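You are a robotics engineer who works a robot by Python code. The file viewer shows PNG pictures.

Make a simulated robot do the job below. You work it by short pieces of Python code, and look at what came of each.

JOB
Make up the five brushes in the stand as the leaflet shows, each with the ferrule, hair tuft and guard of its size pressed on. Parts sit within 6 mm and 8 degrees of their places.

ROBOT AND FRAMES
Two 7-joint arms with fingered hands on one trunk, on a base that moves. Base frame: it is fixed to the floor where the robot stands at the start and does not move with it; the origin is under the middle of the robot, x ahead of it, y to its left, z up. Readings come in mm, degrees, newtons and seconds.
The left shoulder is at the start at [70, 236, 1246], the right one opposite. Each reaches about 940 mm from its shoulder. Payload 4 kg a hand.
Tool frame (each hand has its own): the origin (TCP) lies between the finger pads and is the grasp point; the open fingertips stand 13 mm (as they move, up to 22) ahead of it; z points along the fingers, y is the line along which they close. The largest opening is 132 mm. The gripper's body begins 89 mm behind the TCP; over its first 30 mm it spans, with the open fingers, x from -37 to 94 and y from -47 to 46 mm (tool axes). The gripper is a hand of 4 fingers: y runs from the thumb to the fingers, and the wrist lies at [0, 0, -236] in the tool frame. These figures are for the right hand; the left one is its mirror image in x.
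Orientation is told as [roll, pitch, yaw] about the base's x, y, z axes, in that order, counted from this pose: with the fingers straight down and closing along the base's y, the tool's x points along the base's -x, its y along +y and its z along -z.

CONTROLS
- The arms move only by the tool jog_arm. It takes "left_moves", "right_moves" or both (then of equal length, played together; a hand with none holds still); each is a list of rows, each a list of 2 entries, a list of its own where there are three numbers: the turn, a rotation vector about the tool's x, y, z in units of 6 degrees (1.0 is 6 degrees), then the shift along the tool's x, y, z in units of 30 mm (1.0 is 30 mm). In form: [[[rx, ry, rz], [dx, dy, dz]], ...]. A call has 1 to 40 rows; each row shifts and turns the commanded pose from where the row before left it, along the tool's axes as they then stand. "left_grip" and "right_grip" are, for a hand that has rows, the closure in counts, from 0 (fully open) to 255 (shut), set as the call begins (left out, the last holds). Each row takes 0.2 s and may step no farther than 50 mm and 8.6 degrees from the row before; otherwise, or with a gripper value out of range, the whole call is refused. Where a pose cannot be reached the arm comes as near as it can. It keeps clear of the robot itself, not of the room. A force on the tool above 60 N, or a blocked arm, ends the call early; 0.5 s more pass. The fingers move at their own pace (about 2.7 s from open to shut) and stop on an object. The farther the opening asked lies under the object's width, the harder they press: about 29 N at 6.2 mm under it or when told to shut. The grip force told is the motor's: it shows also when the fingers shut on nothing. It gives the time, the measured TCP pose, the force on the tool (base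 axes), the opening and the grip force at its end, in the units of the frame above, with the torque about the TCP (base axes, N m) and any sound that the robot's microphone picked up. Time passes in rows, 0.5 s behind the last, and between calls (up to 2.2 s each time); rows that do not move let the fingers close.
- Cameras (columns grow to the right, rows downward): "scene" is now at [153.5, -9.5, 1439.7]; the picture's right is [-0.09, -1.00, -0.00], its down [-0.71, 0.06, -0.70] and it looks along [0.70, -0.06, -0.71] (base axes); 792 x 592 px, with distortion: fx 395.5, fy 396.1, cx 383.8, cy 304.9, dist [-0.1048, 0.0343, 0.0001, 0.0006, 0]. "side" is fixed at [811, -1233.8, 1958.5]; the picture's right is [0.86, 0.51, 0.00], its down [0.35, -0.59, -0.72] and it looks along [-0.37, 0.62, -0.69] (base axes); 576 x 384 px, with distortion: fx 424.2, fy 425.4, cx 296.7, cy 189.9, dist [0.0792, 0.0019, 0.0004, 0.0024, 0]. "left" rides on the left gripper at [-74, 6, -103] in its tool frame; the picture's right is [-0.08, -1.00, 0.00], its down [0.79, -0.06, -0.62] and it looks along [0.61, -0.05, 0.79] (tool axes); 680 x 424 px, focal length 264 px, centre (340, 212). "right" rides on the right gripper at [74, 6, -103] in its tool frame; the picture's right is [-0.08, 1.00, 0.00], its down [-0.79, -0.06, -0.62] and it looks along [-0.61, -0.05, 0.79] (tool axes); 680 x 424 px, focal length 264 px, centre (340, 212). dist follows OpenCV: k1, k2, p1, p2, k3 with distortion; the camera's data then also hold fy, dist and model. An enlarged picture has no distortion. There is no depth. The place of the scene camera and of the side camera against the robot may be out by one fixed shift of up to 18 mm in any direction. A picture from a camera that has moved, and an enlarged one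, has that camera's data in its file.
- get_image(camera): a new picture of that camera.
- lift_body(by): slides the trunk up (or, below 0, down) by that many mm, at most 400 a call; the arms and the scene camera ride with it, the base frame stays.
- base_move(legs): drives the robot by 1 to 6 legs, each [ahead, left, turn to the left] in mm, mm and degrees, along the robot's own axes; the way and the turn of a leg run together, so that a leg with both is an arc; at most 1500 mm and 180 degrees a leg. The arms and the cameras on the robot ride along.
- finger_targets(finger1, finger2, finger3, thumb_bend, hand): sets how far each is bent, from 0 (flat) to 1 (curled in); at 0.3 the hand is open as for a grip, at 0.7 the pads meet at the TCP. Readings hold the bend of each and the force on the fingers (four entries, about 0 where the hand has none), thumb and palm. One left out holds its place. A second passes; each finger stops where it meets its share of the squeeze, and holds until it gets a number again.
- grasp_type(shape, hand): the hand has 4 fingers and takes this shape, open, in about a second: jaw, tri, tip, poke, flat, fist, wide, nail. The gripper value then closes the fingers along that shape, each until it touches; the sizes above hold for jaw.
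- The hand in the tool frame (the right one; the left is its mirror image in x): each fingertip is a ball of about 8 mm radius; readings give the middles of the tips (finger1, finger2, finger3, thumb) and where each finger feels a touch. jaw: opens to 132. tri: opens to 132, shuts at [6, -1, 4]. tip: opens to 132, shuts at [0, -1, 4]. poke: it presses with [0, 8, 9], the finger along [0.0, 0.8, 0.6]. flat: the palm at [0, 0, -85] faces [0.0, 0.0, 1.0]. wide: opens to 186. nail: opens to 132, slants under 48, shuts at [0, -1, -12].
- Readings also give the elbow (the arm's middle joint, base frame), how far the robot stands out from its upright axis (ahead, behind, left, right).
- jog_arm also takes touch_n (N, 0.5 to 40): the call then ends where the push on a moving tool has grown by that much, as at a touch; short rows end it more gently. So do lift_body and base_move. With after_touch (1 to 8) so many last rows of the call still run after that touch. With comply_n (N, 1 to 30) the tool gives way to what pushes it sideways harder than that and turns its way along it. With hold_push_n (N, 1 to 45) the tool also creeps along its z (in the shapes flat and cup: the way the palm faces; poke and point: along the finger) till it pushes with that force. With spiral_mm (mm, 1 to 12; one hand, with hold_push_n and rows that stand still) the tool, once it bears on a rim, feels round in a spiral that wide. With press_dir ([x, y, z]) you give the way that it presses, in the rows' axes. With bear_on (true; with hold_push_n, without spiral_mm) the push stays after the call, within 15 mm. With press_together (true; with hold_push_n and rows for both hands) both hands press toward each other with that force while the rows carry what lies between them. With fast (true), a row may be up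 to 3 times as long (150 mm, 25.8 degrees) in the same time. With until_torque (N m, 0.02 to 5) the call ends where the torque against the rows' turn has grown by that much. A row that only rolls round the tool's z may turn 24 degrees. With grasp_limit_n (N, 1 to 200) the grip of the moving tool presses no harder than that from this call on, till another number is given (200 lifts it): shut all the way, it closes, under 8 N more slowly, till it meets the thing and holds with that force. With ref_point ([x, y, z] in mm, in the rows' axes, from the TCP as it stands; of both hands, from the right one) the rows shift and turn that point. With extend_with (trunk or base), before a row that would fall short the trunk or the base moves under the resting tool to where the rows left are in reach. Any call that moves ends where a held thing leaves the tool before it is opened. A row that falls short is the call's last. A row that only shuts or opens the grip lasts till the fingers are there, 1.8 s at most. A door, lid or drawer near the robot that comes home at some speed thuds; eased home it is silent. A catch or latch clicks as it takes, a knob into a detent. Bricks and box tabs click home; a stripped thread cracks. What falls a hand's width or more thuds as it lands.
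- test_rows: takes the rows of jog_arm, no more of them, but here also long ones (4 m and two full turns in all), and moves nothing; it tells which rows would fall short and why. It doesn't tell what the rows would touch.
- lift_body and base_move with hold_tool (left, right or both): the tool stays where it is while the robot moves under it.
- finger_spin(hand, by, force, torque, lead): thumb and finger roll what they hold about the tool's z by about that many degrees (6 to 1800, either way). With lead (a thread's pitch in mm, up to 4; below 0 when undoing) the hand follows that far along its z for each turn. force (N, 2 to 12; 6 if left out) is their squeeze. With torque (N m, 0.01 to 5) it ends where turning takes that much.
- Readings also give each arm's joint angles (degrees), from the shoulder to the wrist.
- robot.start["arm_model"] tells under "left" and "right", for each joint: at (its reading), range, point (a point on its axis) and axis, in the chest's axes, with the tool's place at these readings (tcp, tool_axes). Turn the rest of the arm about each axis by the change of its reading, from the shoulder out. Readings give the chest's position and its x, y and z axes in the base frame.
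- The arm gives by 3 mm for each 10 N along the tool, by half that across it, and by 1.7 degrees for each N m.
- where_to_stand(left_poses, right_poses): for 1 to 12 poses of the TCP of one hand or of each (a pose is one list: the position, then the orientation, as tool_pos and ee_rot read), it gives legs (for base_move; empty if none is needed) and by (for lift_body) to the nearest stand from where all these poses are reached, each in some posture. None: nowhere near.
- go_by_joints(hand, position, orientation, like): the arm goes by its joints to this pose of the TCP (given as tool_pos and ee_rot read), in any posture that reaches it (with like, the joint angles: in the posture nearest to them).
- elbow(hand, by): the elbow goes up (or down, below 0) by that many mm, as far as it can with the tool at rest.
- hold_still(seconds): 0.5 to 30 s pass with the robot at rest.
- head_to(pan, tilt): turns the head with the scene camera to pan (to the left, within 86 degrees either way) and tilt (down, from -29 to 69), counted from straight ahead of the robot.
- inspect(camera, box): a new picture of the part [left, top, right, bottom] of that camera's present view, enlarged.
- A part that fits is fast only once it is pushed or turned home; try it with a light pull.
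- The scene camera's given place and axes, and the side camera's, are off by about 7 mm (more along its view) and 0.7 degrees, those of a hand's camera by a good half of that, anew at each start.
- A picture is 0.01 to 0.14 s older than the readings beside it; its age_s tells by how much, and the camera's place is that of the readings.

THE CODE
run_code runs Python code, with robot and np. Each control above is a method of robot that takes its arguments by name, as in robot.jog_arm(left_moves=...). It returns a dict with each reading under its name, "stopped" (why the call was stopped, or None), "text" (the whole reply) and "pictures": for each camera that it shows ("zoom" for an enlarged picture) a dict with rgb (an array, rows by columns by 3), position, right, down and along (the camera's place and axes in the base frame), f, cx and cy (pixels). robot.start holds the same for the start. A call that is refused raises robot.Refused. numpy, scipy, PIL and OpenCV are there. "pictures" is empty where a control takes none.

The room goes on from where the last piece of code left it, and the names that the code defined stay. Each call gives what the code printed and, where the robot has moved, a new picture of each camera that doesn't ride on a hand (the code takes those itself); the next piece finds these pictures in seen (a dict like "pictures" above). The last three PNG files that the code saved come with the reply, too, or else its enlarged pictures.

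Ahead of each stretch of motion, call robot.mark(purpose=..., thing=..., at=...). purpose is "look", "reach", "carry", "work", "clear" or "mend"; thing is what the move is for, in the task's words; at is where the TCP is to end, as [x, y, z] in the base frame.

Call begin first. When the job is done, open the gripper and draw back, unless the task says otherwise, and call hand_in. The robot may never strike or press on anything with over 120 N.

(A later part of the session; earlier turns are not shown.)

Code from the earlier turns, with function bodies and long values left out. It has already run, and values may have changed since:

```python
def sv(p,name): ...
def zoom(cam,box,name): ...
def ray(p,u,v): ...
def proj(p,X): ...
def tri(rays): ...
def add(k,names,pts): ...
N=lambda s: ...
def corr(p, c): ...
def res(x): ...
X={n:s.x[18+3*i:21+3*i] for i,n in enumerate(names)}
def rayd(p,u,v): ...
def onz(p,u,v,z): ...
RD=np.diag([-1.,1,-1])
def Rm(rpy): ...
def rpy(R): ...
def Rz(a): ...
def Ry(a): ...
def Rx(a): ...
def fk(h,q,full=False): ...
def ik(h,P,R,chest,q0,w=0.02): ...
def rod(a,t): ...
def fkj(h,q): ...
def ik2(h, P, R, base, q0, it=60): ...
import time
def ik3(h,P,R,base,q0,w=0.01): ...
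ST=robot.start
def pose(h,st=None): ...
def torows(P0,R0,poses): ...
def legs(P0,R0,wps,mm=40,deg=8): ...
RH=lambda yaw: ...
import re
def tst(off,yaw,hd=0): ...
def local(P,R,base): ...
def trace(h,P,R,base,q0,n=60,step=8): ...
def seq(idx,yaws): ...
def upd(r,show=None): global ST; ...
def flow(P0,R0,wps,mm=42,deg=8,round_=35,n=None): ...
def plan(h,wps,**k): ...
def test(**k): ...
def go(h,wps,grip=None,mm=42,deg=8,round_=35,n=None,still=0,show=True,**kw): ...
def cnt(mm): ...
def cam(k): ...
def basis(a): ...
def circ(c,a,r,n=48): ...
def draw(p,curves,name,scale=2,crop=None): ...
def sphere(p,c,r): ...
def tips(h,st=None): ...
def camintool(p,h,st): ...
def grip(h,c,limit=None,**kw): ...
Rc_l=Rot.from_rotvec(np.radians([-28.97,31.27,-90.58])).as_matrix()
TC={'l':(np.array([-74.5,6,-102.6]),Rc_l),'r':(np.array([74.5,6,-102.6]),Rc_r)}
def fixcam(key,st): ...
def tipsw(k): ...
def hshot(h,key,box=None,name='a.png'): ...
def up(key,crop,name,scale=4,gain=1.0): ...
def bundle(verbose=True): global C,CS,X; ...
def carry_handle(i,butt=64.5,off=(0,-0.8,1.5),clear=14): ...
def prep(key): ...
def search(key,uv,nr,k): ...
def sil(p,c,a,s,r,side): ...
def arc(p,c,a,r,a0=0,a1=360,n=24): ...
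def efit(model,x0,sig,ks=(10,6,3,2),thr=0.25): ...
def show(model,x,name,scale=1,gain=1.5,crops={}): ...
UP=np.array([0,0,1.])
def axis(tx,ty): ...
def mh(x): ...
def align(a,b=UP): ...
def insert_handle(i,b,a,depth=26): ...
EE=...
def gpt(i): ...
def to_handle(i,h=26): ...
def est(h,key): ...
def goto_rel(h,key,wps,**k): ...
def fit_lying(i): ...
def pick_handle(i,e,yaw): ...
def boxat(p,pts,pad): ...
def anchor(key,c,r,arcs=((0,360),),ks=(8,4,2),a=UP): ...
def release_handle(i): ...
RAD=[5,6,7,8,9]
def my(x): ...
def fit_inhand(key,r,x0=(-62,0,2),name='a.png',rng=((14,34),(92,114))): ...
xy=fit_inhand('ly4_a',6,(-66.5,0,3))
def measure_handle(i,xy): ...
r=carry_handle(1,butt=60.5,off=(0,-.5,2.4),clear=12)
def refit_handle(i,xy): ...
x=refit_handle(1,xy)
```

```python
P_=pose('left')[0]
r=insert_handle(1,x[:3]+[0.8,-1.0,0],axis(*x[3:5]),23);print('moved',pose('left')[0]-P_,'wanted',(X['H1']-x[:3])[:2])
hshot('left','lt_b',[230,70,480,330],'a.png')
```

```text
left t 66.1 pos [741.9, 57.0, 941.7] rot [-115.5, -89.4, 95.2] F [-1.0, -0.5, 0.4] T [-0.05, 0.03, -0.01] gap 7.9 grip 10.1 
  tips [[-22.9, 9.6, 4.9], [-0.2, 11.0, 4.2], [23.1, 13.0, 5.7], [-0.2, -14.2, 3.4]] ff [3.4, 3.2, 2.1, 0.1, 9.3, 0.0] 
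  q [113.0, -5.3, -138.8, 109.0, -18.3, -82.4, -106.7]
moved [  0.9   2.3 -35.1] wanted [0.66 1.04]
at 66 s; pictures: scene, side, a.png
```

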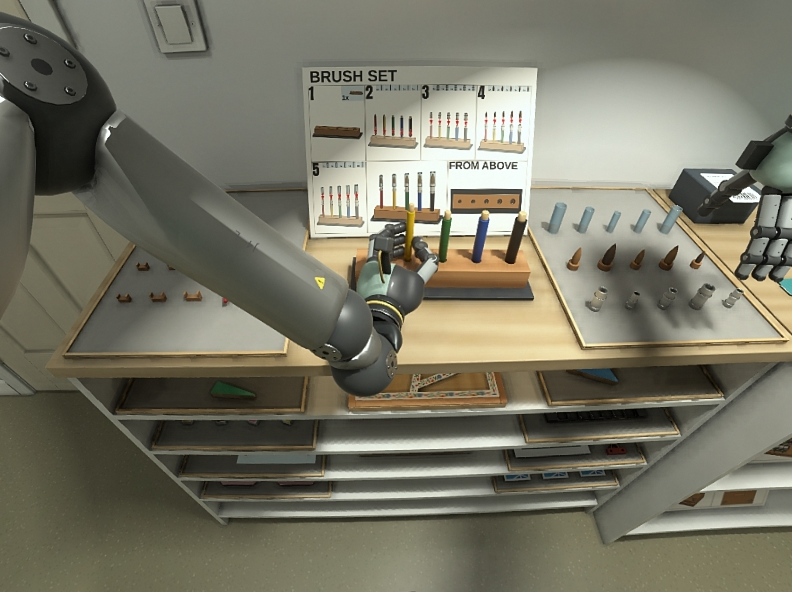

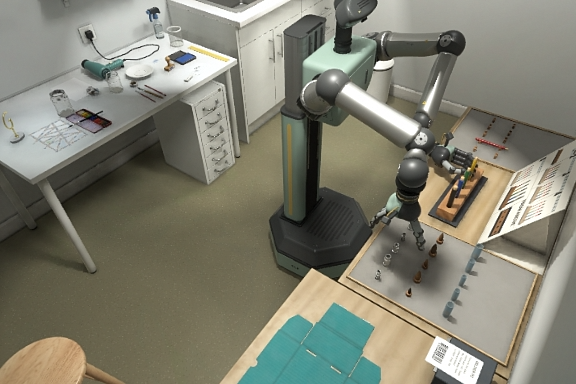

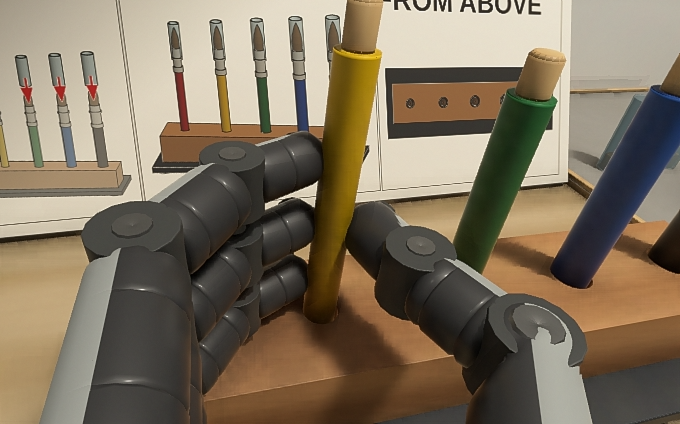

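```python
release_handle(1)
EE[0]+=[-1.5,0.8,1.5]
p=to_handle(0,h=20)
xy=fit_inhand('lp0_a',5,(-63,0,23),'b.png')
```

```text
left t 67.4 pos [742.4, 57.1, 941.7] rot [-117.1, -89.4, 96.6] F [-0.2, 0.3, -0.1] T [-0.01, 0.01, 0.0] gap 28.0 grip 0.2 
  tips [[-22.9, 22.5, 4.5], [-0.1, 21.4, 6.0], [23.4, 21.4, 4.9], [-0.3, -24.2, 3.6]] ff [0.0, 0.0, 0.0, 0.0, 0.0, 0.0] 
  q [113.0, -5.3, -138.9, 109.0, -18.3, -82.4, -106.7]
left t 71.4 pos [763.1, 346.5, 898.4] rot [-0.2, -0.1, -3.6] F [0.9, 0.1, 0.2] T [-0.03, 0.01, -0.01] gap 27.1 grip 0.0 
  tips [[-22.9, 22.5, 4.5], [0.3, 20.8, 4.6], [23.9, 21.4, 5.2], [1.2, -23.5, 3.8]] ff [0.0, 0.1, 0.0, 0.1, 0.1, 0.0] 
  q [115.7, 17.4, -126.1, 68.2, -72.8, 33.0, -135.3]
toolP [762.96 346.5  898.39] goal [764.84 346.17 882.2 ]
fit rms 0.71 inliers 50/58
lp0_a [-65.33  -0.37  18.9    0.31  -0.1 ]
at 71 s; pictures: scene, side, c.png, a.png, b.png
```

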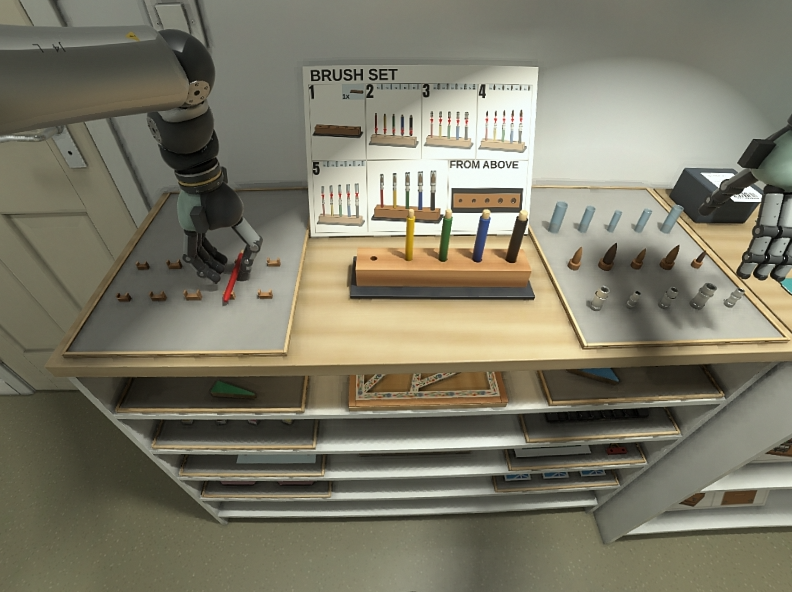

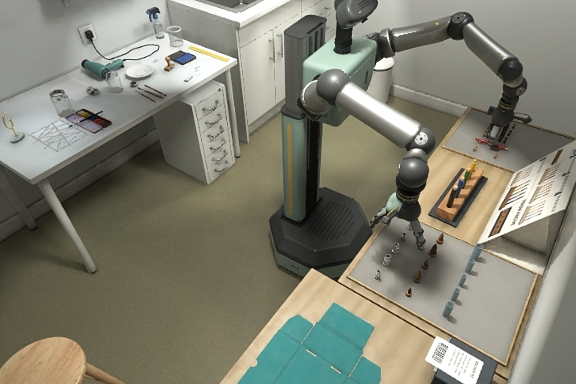

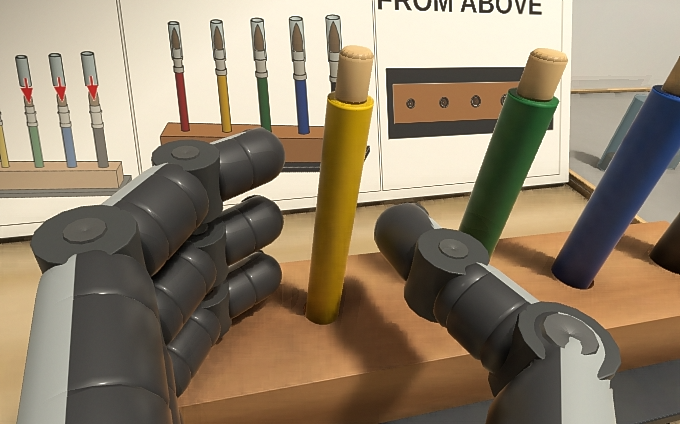

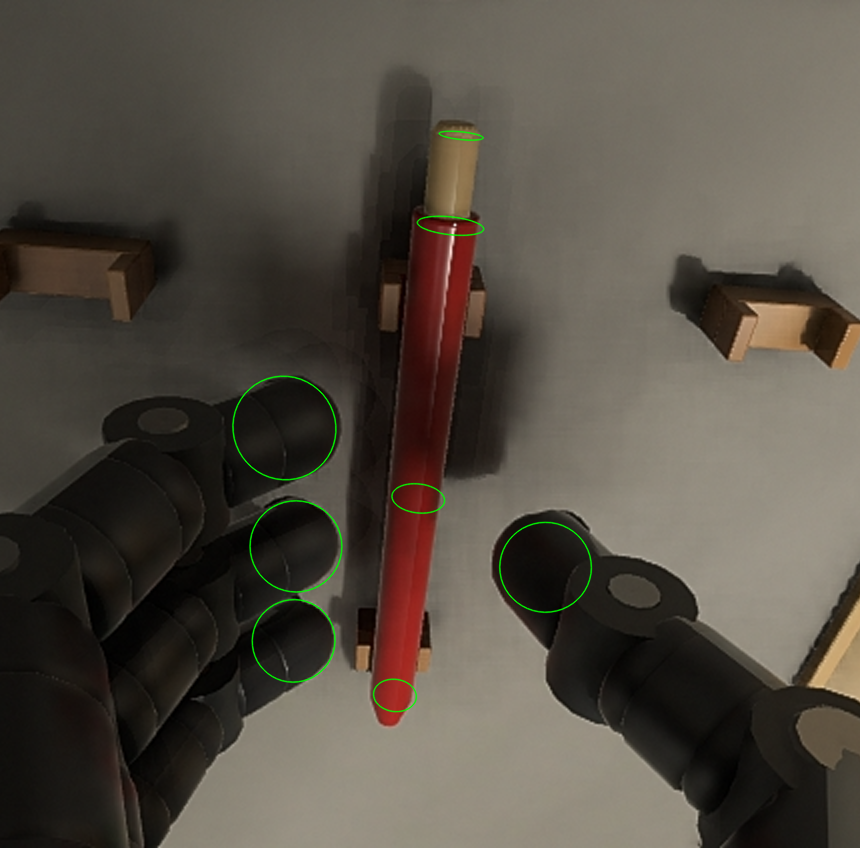

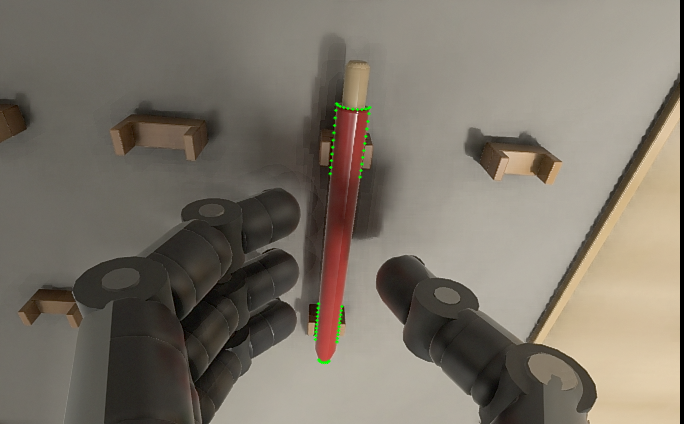

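```python
d=np.array([-1.0,0.2,16.2])
r=upd(robot.jog_arm(left_moves=[[[0,0,0],(d*f/30).tolist()] for f in(.3,.45,.25)]),['left'])
hshot('left','lq0_a',[200,40,500,360],'a.png');xy=fit_inhand('lq0_a',5,(-64,0,3))
if 1.7<xy[2]<4.2:
    r=grip('left',255,9);print(r.get('left_touch'))
    hshot('left','lq1_a',[200,40,500,360],'b.png');xy=fit_inhand('lq1_a',5,xy[:3],'b.png')
```

```text
left t 72.5 pos [765.1, 345.9, 883.1] rot [-0.3, 0.0, -3.6] F [0.3, -0.2, 0.3] T [0.02, 0.01, -0.01] gap 27.1 grip 0.2 
  tips [[-22.9, 22.5, 4.5], [0.3, 20.8, 4.6], [23.9, 21.4, 5.2], [1.2, -23.5, 3.8]] ff [0.0, 0.0, 0.1, 0.1, 0.0, 0.0] 
  q [114.2, 17.7, -126.1, 68.2, -71.7, 31.8, -134.9]
fit rms 0.64 inliers 48/58
lq0_a [-64.34  -1.7    3.29   0.35  -0.39]
left t 74.0 pos [765.2, 346.4, 883.0] rot [-0.3, 0.0, -3.6] F [0.5, 2.0, 0.2] T [0.01, 0.02, -0.05] gap 6.0 grip 7.8 
  tips [[-22.8, 9.9, 4.9], [-0.1, 9.9, 4.9], [22.9, 9.8, 6.2], [-0.1, -15.0, 3.7]] ff [0.3, 0.4, 1.8, 0.0, 1.3, 0.0] 
  q [114.2, 17.6, -126.1, 68.1, -71.7, 31.8, -134.9]
[[-23.4, 3.2, 4.9], [0.6, 2.2, 4.9], [22.7, 3.6, 6.5], [-0.5, -6.5, 3.1]]
fit rms 0.68 inliers 47/58
lq1_a [-64.01  -2.24   3.73   0.35  -0.17]
at 74 s; pictures: scene, side, a.png, b.png
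```

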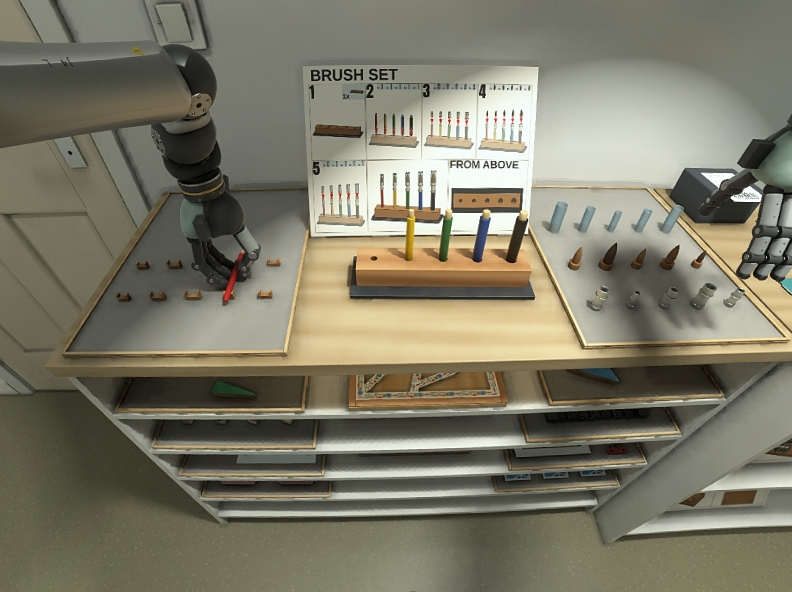

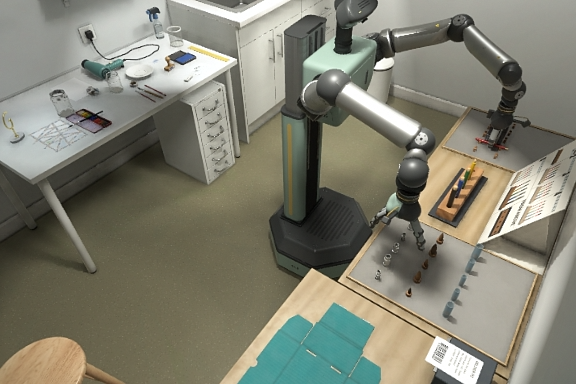

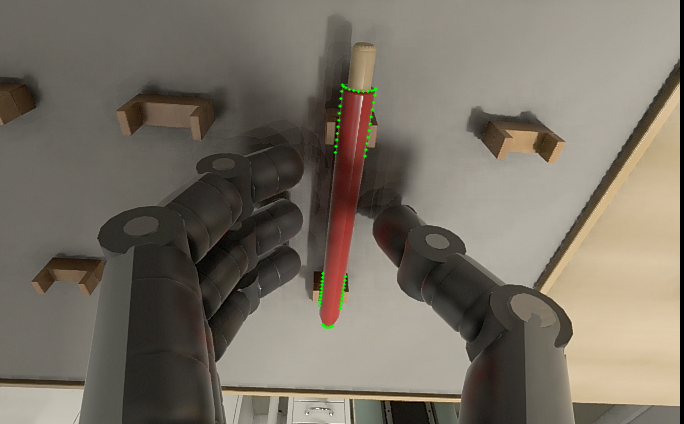

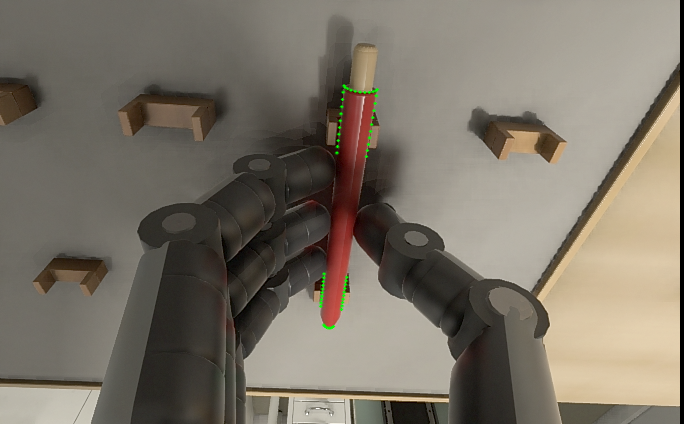

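```python
RAD=[4.6,5.7,6.8,7.9,9.0]
r=carry_handle(0,butt=62.5,off=(0,-1.5,3.3),clear=11);print(r.get('left_touch'))
hshot('left','lq2_a',[200,40,500,360],'b.png');xy=fit_inhand('lq2_a',4.6,xy[:3],'b.png')
i=0;H=X['H0']
hshot('left','lh0_b',[230,60,480,330],'a.png')
pr=hshot('right','rh0',None,'a.png');hshot('right','rh0_b',boxat(pr,[X['H2'],H,H+[0,0,60]],22),'c.png')
x=refit_handle(0,xy)
```

```text
left t 77.8 pos [745.0, 113.0, 978.9] rot [31.2, -89.8, -46.1] F [-0.9, -0.6, 0.3] T [-0.04, -0.01, 0.01] gap 5.2 grip 9.1 
  tips [[-22.9, 7.9, 6.0], [-0.6, 9.2, 5.2], [23.0, 10.0, 4.6], [0.9, -13.7, 4.2]] ff [3.5, 2.3, 2.8, 0.0, 8.7, 0.0] 
  q [111.2, 5.3, -127.3, 114.6, -47.1, -84.1, -92.9]
[[-22.4, 2.3, 5.3], [0.0, 3.3, 4.6], [23.3, 4.6, 5.3], [0.3, -7.2, 4.0]]
fit rms 0.46 inliers 54/58
lq2_a [-65.48  -3.67   1.29   1.95  -0.17]
fit rms 0.26 inliers 20/20
lh0_b anchor [0.15 0.02 5.25]
fit rms 0.44 inliers 54/67
offset [-3.14  2.42 13.51] tilt [-0.91 -1.82] [-0.66 -0.44] guess [-4.15 -1.8  13.16]
at 78 s; pictures: scene, side, b.png, c.png, a.png
```

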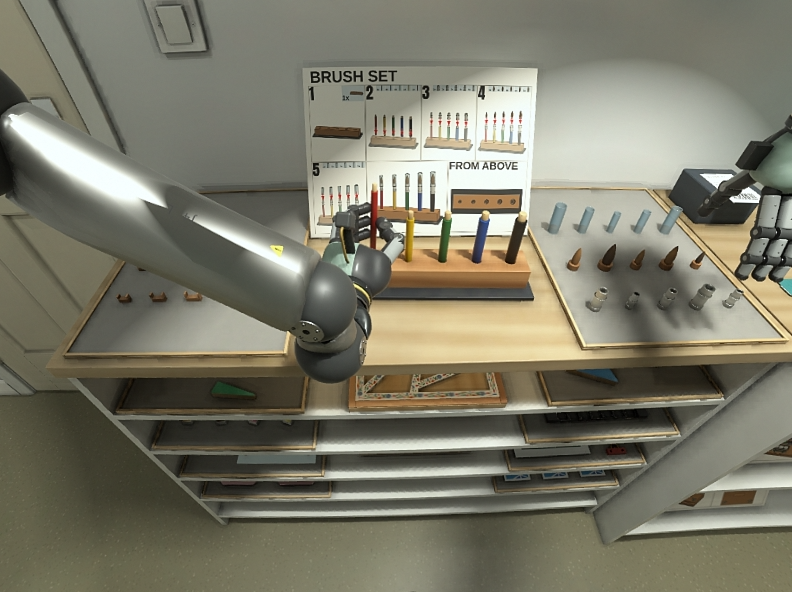

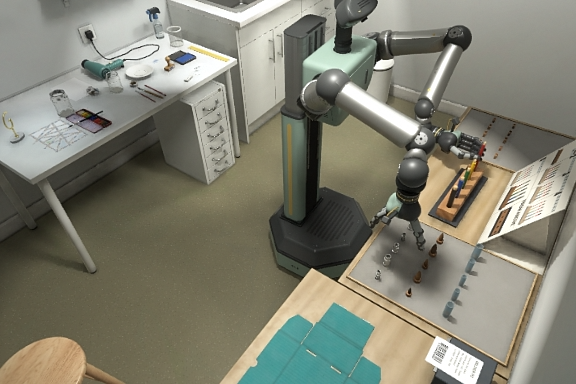

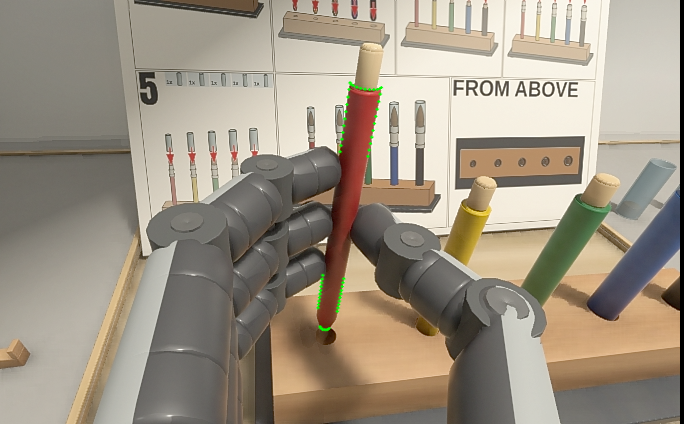

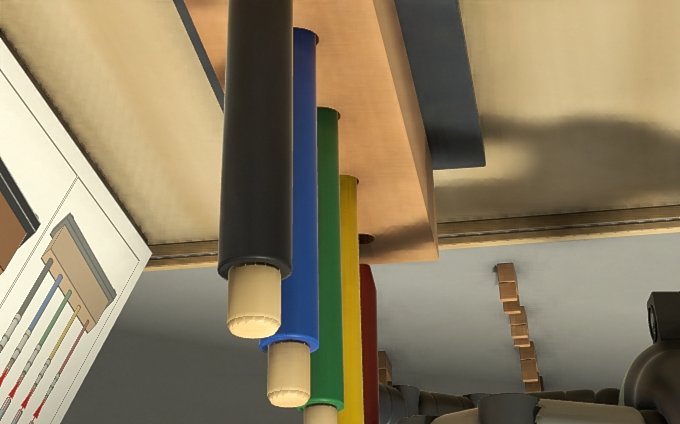

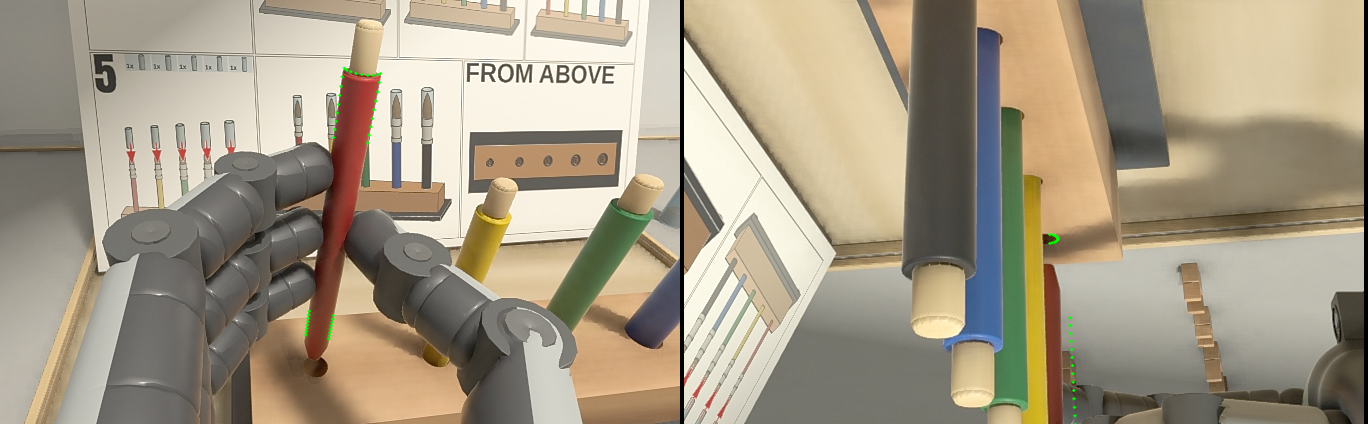

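```python
def refit_handle(i,b0,t0=(0,0)):
    H=X['H%d'%i];kl='lh%d_b'%i;kr='rh%d_b'%i
    cl=anchor(kl,H,RAD[i]+.5,((-110,110),));cr=cam(kr)
    u=[proj(cr,sil(cr,H,UP,np.array([20.]),6,sd))[0,0] for sd in(1,-1)];sr=(1,-1)[int(np.argmax(u))]
    def m(x):
        b=x[:3];a=axis(*x[3:5]);r=x[7];M=[];c2=dict(cr);c2['position']=cr['position']+cr['right']*x[5]+cr['down']*x[6]
        for sd in(1,-1):
            M+=[(kl,cl,sil(cl,b,a,np.linspace(12,26,8),r,sd)),(kl,cl,sil(cl,b,a,np.linspace(96,112,8),r,sd))]
        M+=[(kl,cl,arc(cl,b+a*114.5,a,r,-70,70,9)),(kl,cl,arc(cl,b,a,r*.56,-60,60,7)),(kr,c2,sil(c2,b,a,np.linspace(9,38,14),r,sr)),(kr,c2,arc(c2,H,UP,5.2,sr*20,sr*160,12))]
        return M
    x=efit(m,[*b0,*t0,-.6,-.4,RAD[i]],[2,2,2,1,1,1,1,.3],ks=(7,5,3,2));show(m,x,'a.png')
    print('offset',x[:3]-H,'tilt',x[3:5],x[5:]);return x
x=refit_handle(0,H+[-0.3,1.7,12],(-.5,-1.8))
```

```text
fit rms 0.26 inliers 20/20
lh0_b anchor [0.15 0.03 5.26]
fit rms 0.54 inliers 68/74
offset [-0.66  1.5  10.87] tilt [ 2.08 -3.11] [-0.26 -0.46  4.92]
at 78 s; pictures: a.png
```

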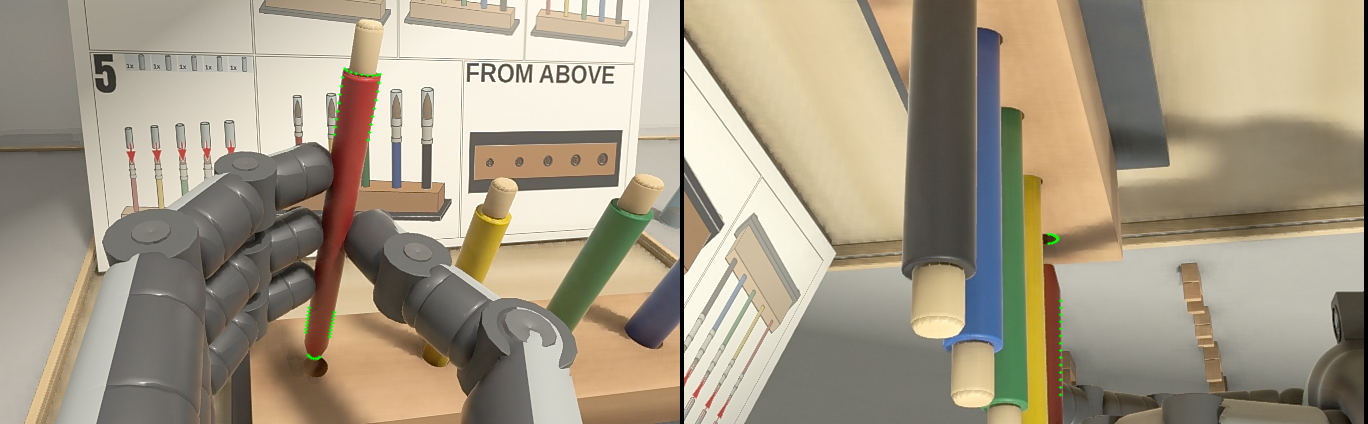

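```python
P,R=pose('left');Q=align(axis(1.7,-2.9));b=x[:3]+[0.5,-0.5,0]
rows=torows(P,R,flow(P,R,[(H+[0,0,3]+Q@(P-b),Q@R)],n=3));assert test(left_moves=rows)
r=upd(robot.jog_arm(left_moves=rows),['left'])
hshot('left','lh0_b',[230,60,480,330],'a.png')
pr=hshot('right','rh0',None,'a.png');hshot('right','rh0_b',boxat(pr,[X['H2'],H,H+[0,0,60]],22),'c.png')
x=refit_handle(0,H+[0,0,3],(0,0))
```

```text
left t 78.9 pos [743.0, 114.4, 971.1] rot [-135.6, -86.7, 120.8] F [-1.3, 0.0, 0.1] T [0.02, 0.03, -0.04] gap 4.7 grip 9.0 
  tips [[-23.6, 6.8, 4.8], [-0.6, 9.2, 5.2], [23.0, 10.0, 4.6], [0.9, -13.7, 4.2]] ff [3.7, 2.1, 2.9, 0.1, 8.5, 0.0] 
  q [110.1, 3.9, -129.9, 114.0, -45.0, -88.2, -90.2]
fit rms 0.51 inliers 19/20
lh0_b anchor [-0.04  0.67  5.28]
fit rms 0.48 inliers 69/74
offset [-1.4   0.73  3.13] tilt [-0.28 -0.64] [-0.3  -0.34  4.89]
at 79 s; pictures: scene, side, c.png, a.png
```

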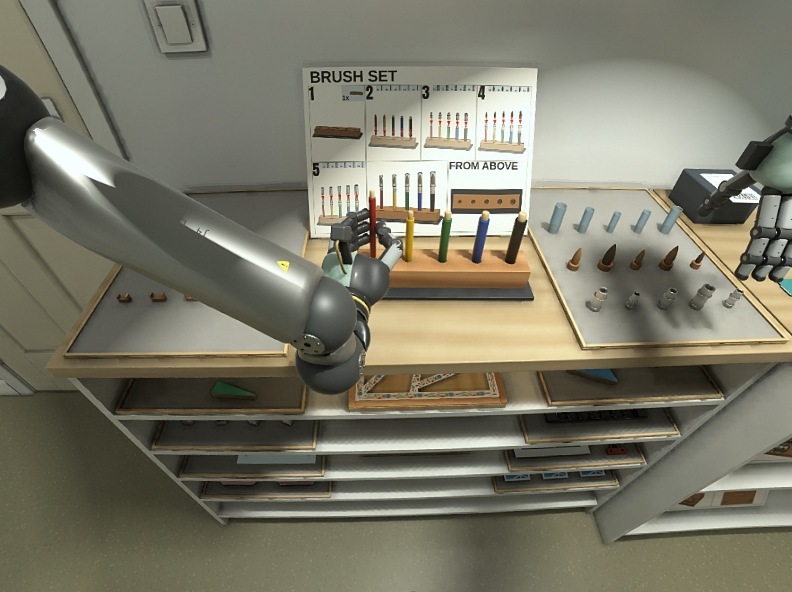

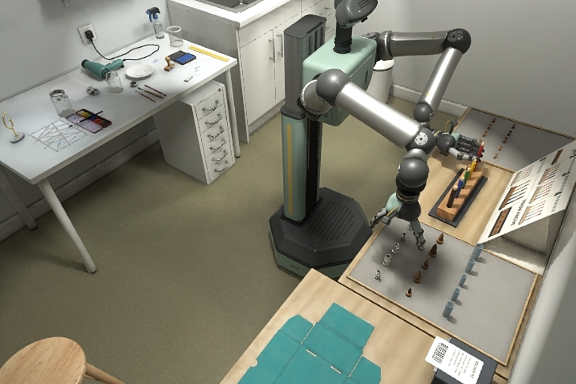

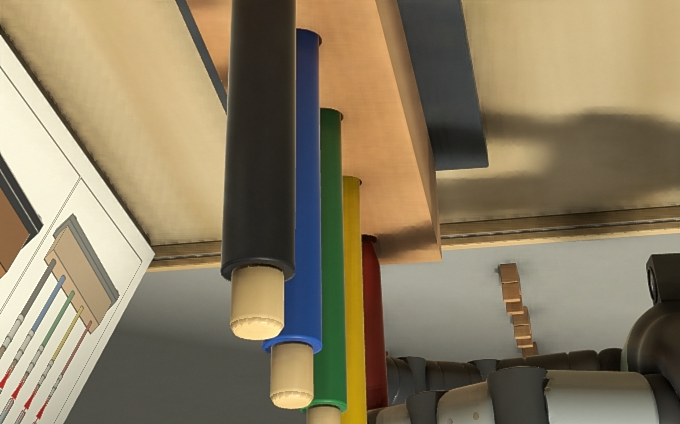

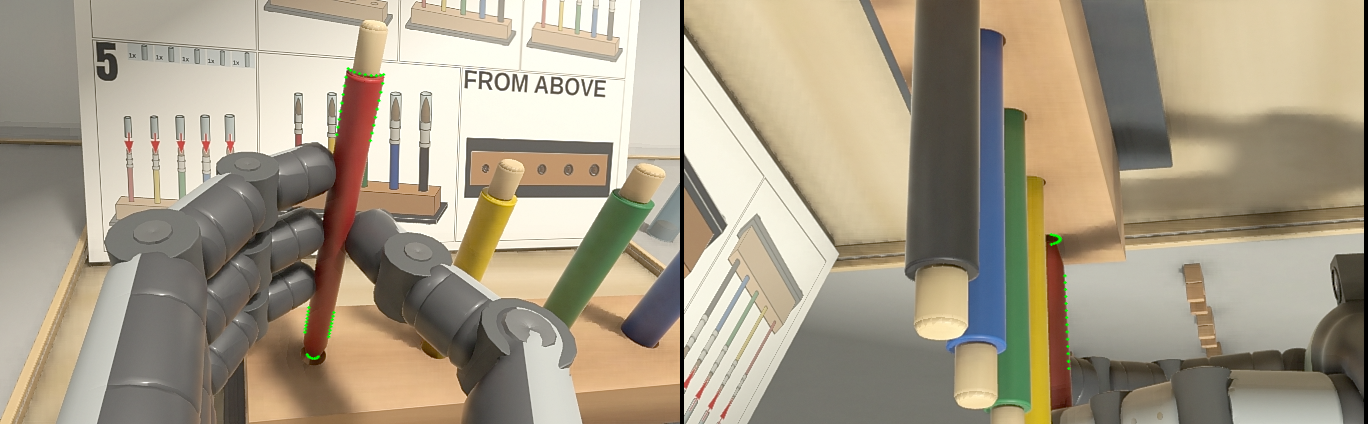

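```python
P,R=pose('left');Q=align(axis(0,-0.4));b=x[:3]+[0.3,-0.3,0];o=Q@(P-b)
rows=torows(P,R,[(H+[0,0,z]+o,Q@R) for z in(1.5,-2,-7,-12,-17,-22)]);assert test(left_moves=rows)
r=upd(robot.jog_arm(left_moves=rows,touch_n=6),['left'])
hshot('left','lt_b',[230,70,480,330],'a.png')
```

```text
left t 80.4 pos [744.1, 114.6, 946.2] rot [-130.8, -86.5, 116.0] F [0.2, 0.7, 0.2] T [0.03, 0.0, 0.0] gap 4.5 grip 8.6 
  tips [[-23.6, 6.8, 4.8], [-0.6, 9.2, 5.2], [23.0, 10.0, 4.6], [0.9, -13.7, 4.2]] ff [3.9, 2.0, 2.9, 0.0, 8.5, 0.0] 
  q [108.4, 1.2, -133.3, 111.8, -43.7, -89.5, -87.6]
at 80 s; pictures: scene, side, a.png
```

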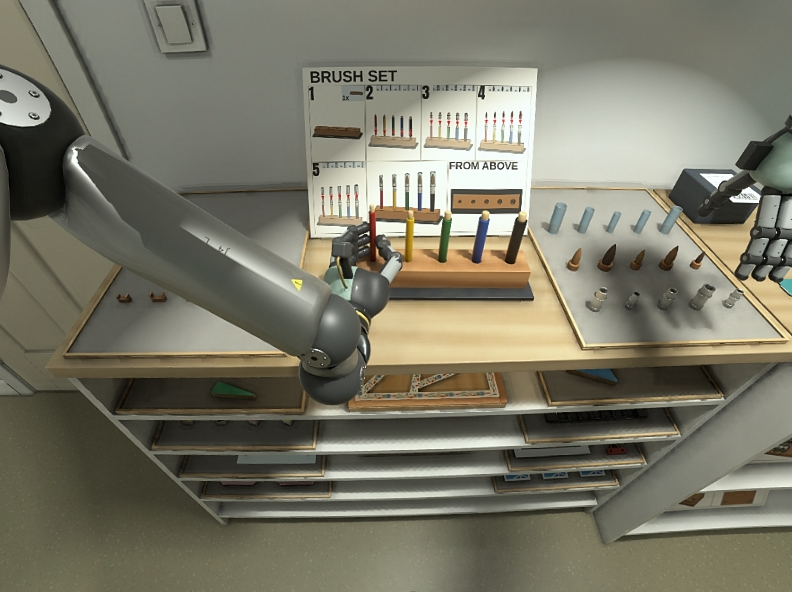

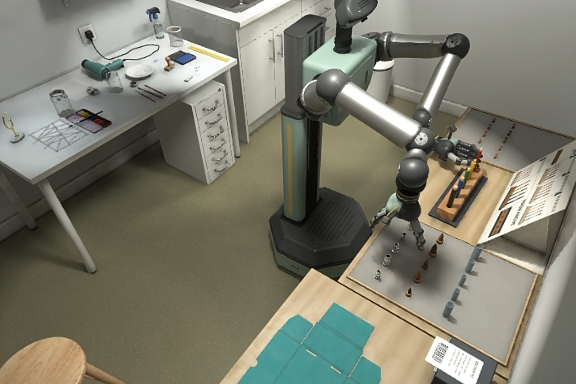

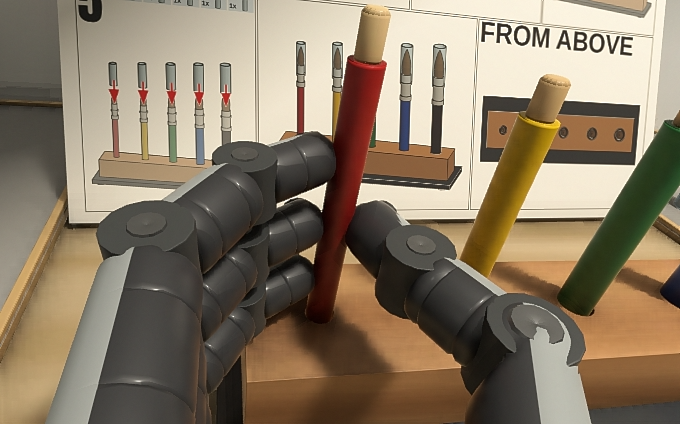

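```python
RAD=[5,6,7,8,9]
release_handle(0)
ql=ST['left_joint angles'];qr=ST['right_joint angles']
for base in [(205,45,-.7,50),(205,45,-.7,0)]:
  for P,yaw,pit in [([623,219,1016],-52,-90),([680,260,1016],-65,-90),([660,240,1010],-60,-80),([700,270,1010],-72,-80),([600,200,1010],-40,-90),([660,240,1020],-40,-90)]:
    R=Rz(yaw)@Ry(pit)@RD
    q,e,m=ik3('left',P,R,(110,162,-.7,-120),ql);q2,e2,m2=ik3('left',P,R,base,q)
    print(base,P,yaw,pit,'now',q.round(),round(e,1),round(m),'| then',q2.round(),round(e2,1),round(m2))
```

```text
left t 81.8 pos [744.1, 114.9, 946.3] rot [-130.7, -86.4, 115.6] F [-0.8, 0.2, -0.2] T [0.01, 0.0, -0.01] gap 24.3 grip 0.2 
  tips [[-22.7, 22.0, 5.7], [-0.2, 20.8, 5.2], [23.3, 20.9, 4.3], [0.6, -22.6, 4.9]] ff [0.0, 0.1, 0.1, 0.0, 0.0, 0.1] 
  q [108.4, 1.2, -133.3, 111.8, -43.8, -89.5, -87.6]
(205, 45, -0.7, 50) [623, 219, 1016] -52 -90 now [ 123.    6. -147.  144.  -84. -115.  -39.] 61.9 0 | then [  99.   17. -147.  144.  -84. -115.  -59.] 148.6 0
(205, 45, -0.7, 50) [680, 260, 1016] -65 -90 now [ 123.    6. -147.  142.  -84. -115.  -37.] 157.0 0 | then [ 102.   17. -147.  144.  -84. -115.  -59.] 218.3 0
(205, 45, -0.7, 50) [660, 240, 1010] -60 -80 now [ 124.    1. -147.  144.  -84. -109.  -38.] 132.2 0 | then [  97.   18. -147.  144.  -84. -115.  -64.] 172.5 0
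(205, 45, -0.7, 50) [700, 270, 1010] -72 -80 now [ 124.    3. -147.  144.  -84. -112.  -40.] 208.6 0 | then [  99.   17. -147.  144.  -84. -115.  -65.] 244.6 0
(205, 45, -0.7, 50) [600, 200, 1010] -40 -90 now [ 122.    6. -147.  144.  -84. -112.  -40.] 7.4 0 | then [  97.   20. -147.  144.  -82. -115.  -61.] 113.9 0
(205, 45, -0.7, 50) [660, 240, 1020] -40 -90 now [ 123.    9. -147.  141.  -84. -109.  -39.] 43.6 0 | then [ 101.   25. -147.  144.  -84. -115.  -59.] 115.5 0
(205, 45, -0.7, 0) [623, 219, 1016] -52 -90 now [ 123.    6. -147.  144.  -84. -115.  -39.] 61.9 0 | then [ 104.   16. -147.  144.  -84. -115.  -55.] 145.8 0
(205, 45, -0.7, 0) [680, 260, 1016] -65 -90 now [ 123.    6. -147.  142.  -84. -115.  -37.] 157.0 0 | then [ 106.   16. -147.  144.  -84. -115.  -55.] 212.6 0
(205, 45, -0.7, 0) [660, 240, 1010] -60 -80 now [ 124.    1. -147.  144.  -84. -109.  -38.] 132.2 0 | then [ 102.   17. -147.  144.  -84. -115.  -60.] 172.2 0
(205, 45, -0.7, 0) [700, 270, 1010] -72 -80 now [ 124.    3. -147.  144.  -84. -112.  -40.] 208.6 0 | then [ 103.   15. -147.  144.  -84. -115.  -61.] 242.3 0
(205, 45, -0.7, 0) [600, 200, 1010] -40 -90 now [ 122.    6. -147.  144.  -84. -112.  -40.] 7.4 0 | then [ 102.   19. -147.  144.  -84. -115.  -56.] 112.5 0
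(205, 45, -0.7, 0) [660, 240, 1020] -40 -90 now [ 123.    9. -147.  141.  -84. -109.  -39.] 43.6 0 | then [ 105.   25. -147.  144.  -84. -115.  -56.] 107.8 0
at 82 s; pictures: scene, side, c.png
```

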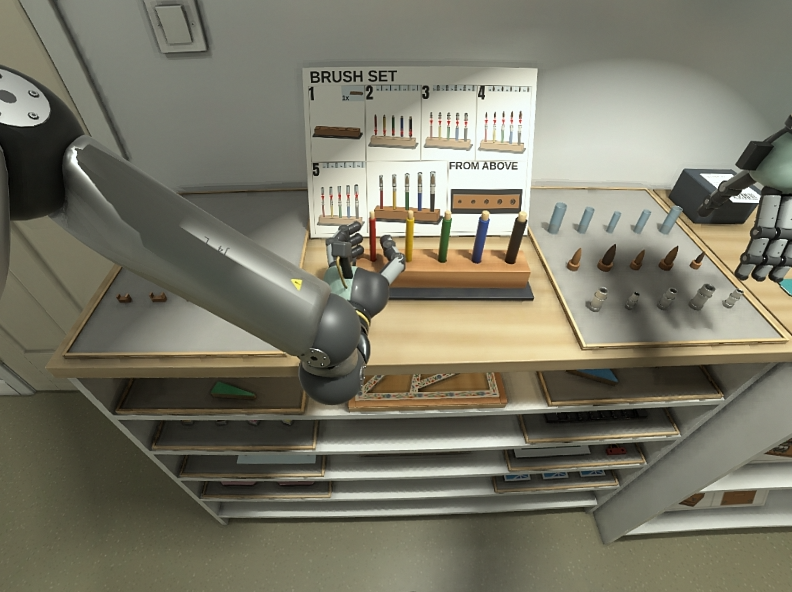

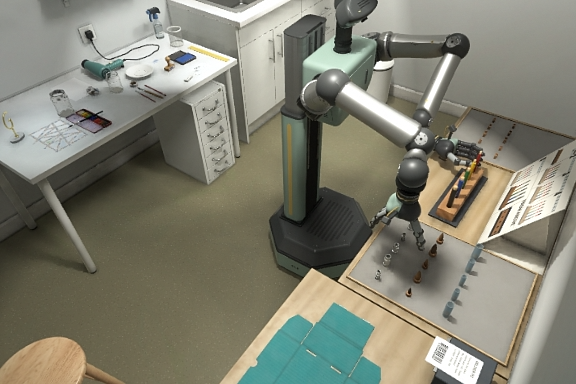

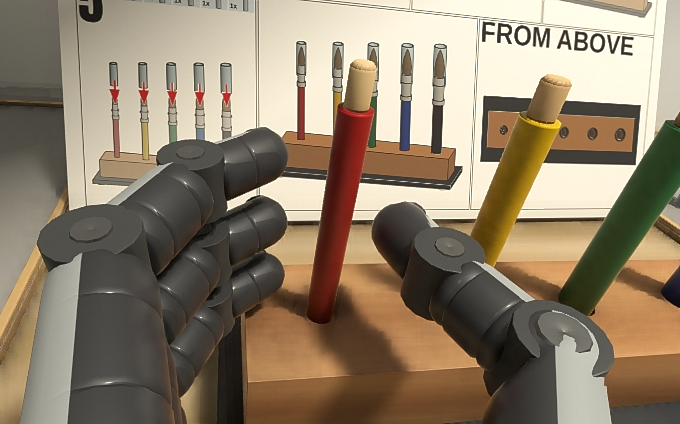

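```python
def watch(camP,az,dep,roll=0):
    # tool z points 'dep' degrees below level toward azimuth az; camera underneath
    R=Rz(az+180)@Ry(90-dep)@RD@Rz(roll)
    return np.array(camP,float)-R@TC['l'][0],R
base=(205,45,-.7,50)
tg=np.array([[*X['H%d'%i][:2],z] for i in range(5) for z in(990,1090)])
for cp in ([540,300,1075],[560,340,1075],[520,340,1075],[580,300,1075]):
  for dep in (50,65):
    az=np.degrees(np.arctan2(20-cp[1],740-cp[0]))+4
    P,R=watch(cp,az,dep)
    q,e,m=ik3('left',P,R,base,[120,50,-110,125,-60,10,0])
    pc=dict(position=np.array(cp,float),f=264,cx=340,cy=212);pc['right'],pc['down'],pc['along']=(R@Rc_l).T
    uv=proj(pc,tg)
    print(cp,dep,'az',round(az),'TCP',P.round(),R[:,2].round(2),q.round(),round(e,1),round(m),'uv',uv.min(0).round(),uv.max(0).round(),'elbow',(fkj('left',q)[3][3]+[210,45,1296]).round())
```

```text
[540, 300, 1075] 50 az -50 TCP [ 623.  209. 1044.] [ 0.41 -0.5  -0.77] [ 22.  58.  -8. 144. -84. -12.   8.] 10.6 0 uv [249. 191.] [366. 284.] elbow [ 376.  572. 1132.]
[540, 300, 1075] 65 az -50 TCP [ 615.  218. 1013.] [ 0.27 -0.33 -0.91] [ 111.   66. -114.  143.  -58.   -9.   24.] 0.0 1 uv [236. 260.] [363. 365.] elbow [ 436.  587. 1345.]
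[560, 340, 1075] 50 az -57 TCP [ 633.  241. 1044.] [ 0.35 -0.54 -0.77] [ 112.   86. -116.  141.  -46.   -1.   -2.] 0.0 3 uv [260. 194.] [357. 283.] elbow [ 331.  625. 1304.]
[560, 340, 1075] 65 az -57 TCP [ 626.  251. 1013.] [ 0.23 -0.35 -0.91] [ 112.   73. -114.  138.  -58.   -2.    8.] 0.0 6 uv [248. 264.] [353. 364.] elbow [ 402.  604. 1332.]
[520, 340, 1075] 50 az -51 TCP [ 601.  247. 1044.] [ 0.4  -0.5  -0.77] [ 123.   91. -127.  144.  -49.   -2.   -0.] 18.9 0 uv [256. 200.] [358. 282.] elbow [ 303.  629. 1291.]
[520, 340, 1075] 65 az -51 TCP [ 594.  257. 1013.] [ 0.26 -0.33 -0.91] [ 41.  70. -32. 144. -84.  -7.  14.] 5.5 0 uv [243. 270.] [354. 363.] elbow [ 385.  601. 1212.]
[580, 300, 1075] 50 az -56 TCP [ 653.  201. 1044.] [ 0.36 -0.53 -0.77] [ 109.   76. -114.  139.  -43.   -6.    5.] 0.0 5 uv [254. 183.] [366. 286.] elbow [ 389.  610. 1322.]
[580, 300, 1075] 65 az -56 TCP [ 647.  211. 1013.] [ 0.23 -0.35 -0.91] [ 109.   63. -112.  136.  -56.   -4.   15.] 0.0 8 uv [242. 252.] [362. 367.] elbow [ 452.  578. 1344.]
at 82 s; pictures: none, as the robot has not moved
```

```python
RP=[[633,-415,895],[646,-237,895],[728,-112,1000],[750,110,1000],[750,110,1130],[728,-112,1130],[855,-252,910],[855,-252,1000],[838,-490,910],[838,-490,1000],[629,-475,895]]
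t0=time.time();out=[]
for hd_ in (20,32,45):
  for dx in (170,225):
    for dy in (20,80,140):
      for dz in (0,90):
        q=qr;em=0;mm=99;qs=[]
        for P in RP:
            q,e,m=ik3('right',P,Rz(86)@RD,(dx,dy,hd_,dz),q);em=max(em,e);mm=min(mm,m);qs.append(q)
            if e>5:break
        out.append((round(float(mm-em),1),dx,dy,hd_,dz,qs))
out.sort(key=lambda o:-o[0])
for o in out[:8]:print(o[:5])
for P,q in zip(RP,out[0][5]):print(P,q.round())
print(time.time()-t0)
```

```text
(15.1, 170, 80, 45, 90)
(13.4, 170, 20, 45, 90)
(11.2, 225, 140, 32, 90)
(10.5, 225, 140, 32, 0)
(8.0, 170, 140, 32, 0)
(7.3, 170, 20, 45, 0)
(7.3, 170, 80, 45, 0)
(6.4, 225, 140, 45, 90)
[633, -415, 895] [ -15.  114. -101.  100.   25.   14.  -40.]
[646, -237, 895] [-15. 123. -75. 124.   2.  -3. -33.]
[728, -112, 1000] [  9. 125. -50. 128. -41.   8. -19.]
[750, 110, 1000] [-41. 127.  16. 119. -51.  10.  10.]
[750, 110, 1130] [-21. 128.  17. 120. -64.  26.   8.]
[728, -112, 1130] [ 30. 132. -41. 129. -64.  25. -22.]
[855, -252, 910] [ 12. 105. -60.  85. -43.  19. -48.]
[855, -252, 1000] [ 15. 116. -57.  91. -49.  24. -47.]
[838, -490, 910] [ 17.  98. -98.  48. -14.  49. -53.]
[838, -490, 1000] [ 10. 110. -89.  57. -18.  52. -55.]
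[629, -475, 895] [  20.  115. -124.   90.   12.   23.  -50.]
70.39658164978027
at 82 s; pictures: none, as the robot has not moved
```

```python
cur=np.array(ST['robot x, y, heading'])
def emu(P,R,base):
    # pose as seen from a future base (dx,dy,heading,dz from now), put relative to the present base
    Q=Rz(cur[2]-base[2]);return Q@(np.array(P,float)-[base[0],base[1],0])+[cur[0],cur[1],-base[3]],Q@R
RT=Rz(86)@RD
def rseq(pairs):
    w=[]
    for pk,i,z in pairs:
        pk=np.array(pk,float);h=np.array([*X['H%d'%i][:2],z])
        w+=[(pk+[0,0,50],RT),(pk-[0,0,8],RT),(pk+[0,0,z-860],RT),(h+[0,0,60],RT),(h-[0,0,15],RT),(h+[0,0,60],RT)]
    return w
SETS=[[([632,-415,895],4,1010),([645,-237,895],3,1010),([628,-475,890],1,1010)],[([641,-296,890],0,1005),([740,-303,895],4,1040),([728,-482,890],0,1025)],[([855,-251,910],4,1065),([837,-490,905],3,1060),([845,-371,900],0,1045)]]
def rtst(base):
    P0,R0=pose('right');o=[]
    for s_ in SETS:
        r=robot.test_rows(right_moves=torows(P0,R0,[emu(p,R,base) for p,R in rseq(s_)]))
        t=r['text'].split('\n')[0]
        o.append('ok' if 'every row' in t else re.sub(r'\(1 is at the shoulder\)|right hand would fall short: |; another.*|; the last.*','',t)[:120])
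    return o
for b in [(210,140,32,170),(210,140,32,230),(210,100,32,200),(190,110,38,200),(210,140,38,200),(180,80,45,210),(210,100,45,210)]:
    print(b,rtst(b))
```

```text
(210, 140, 32, 170) ['ok', 'ok', 'ok']
(210, 140, 32, 230) ['ok', 'ok', 'row 8 (row 8: joint 1 at its end ; short by 10.0 mm and 0.0 degrees']
(210, 100, 32, 200) ['ok', 'ok', 'ok']
(190, 110, 38, 200) ['ok', 'ok', 'ok']
(210, 140, 38, 200) ['ok', 'ok', 'ok']
(180, 80, 45, 210) ['row 4, 5, 6, 7 (row 4: joint 1, 2 at its end ; short by 176.0 mm and 0.0 degrees', 'ok', 'ok']
(210, 100, 45, 210) ['row 4, 5, 6, 7, 10, 11, 12, 13, 16, 17, 18 (row 4: joint 1, 2 at its end ; short by 149.0 mm and 0.0 degrees', 'row 4, 5, 6, 7 (row 4: joint 1, 2 at its end ; short by 362.0 mm and 0.0 degrees', 'ok']
at 82 s; pictures: scene, side
```

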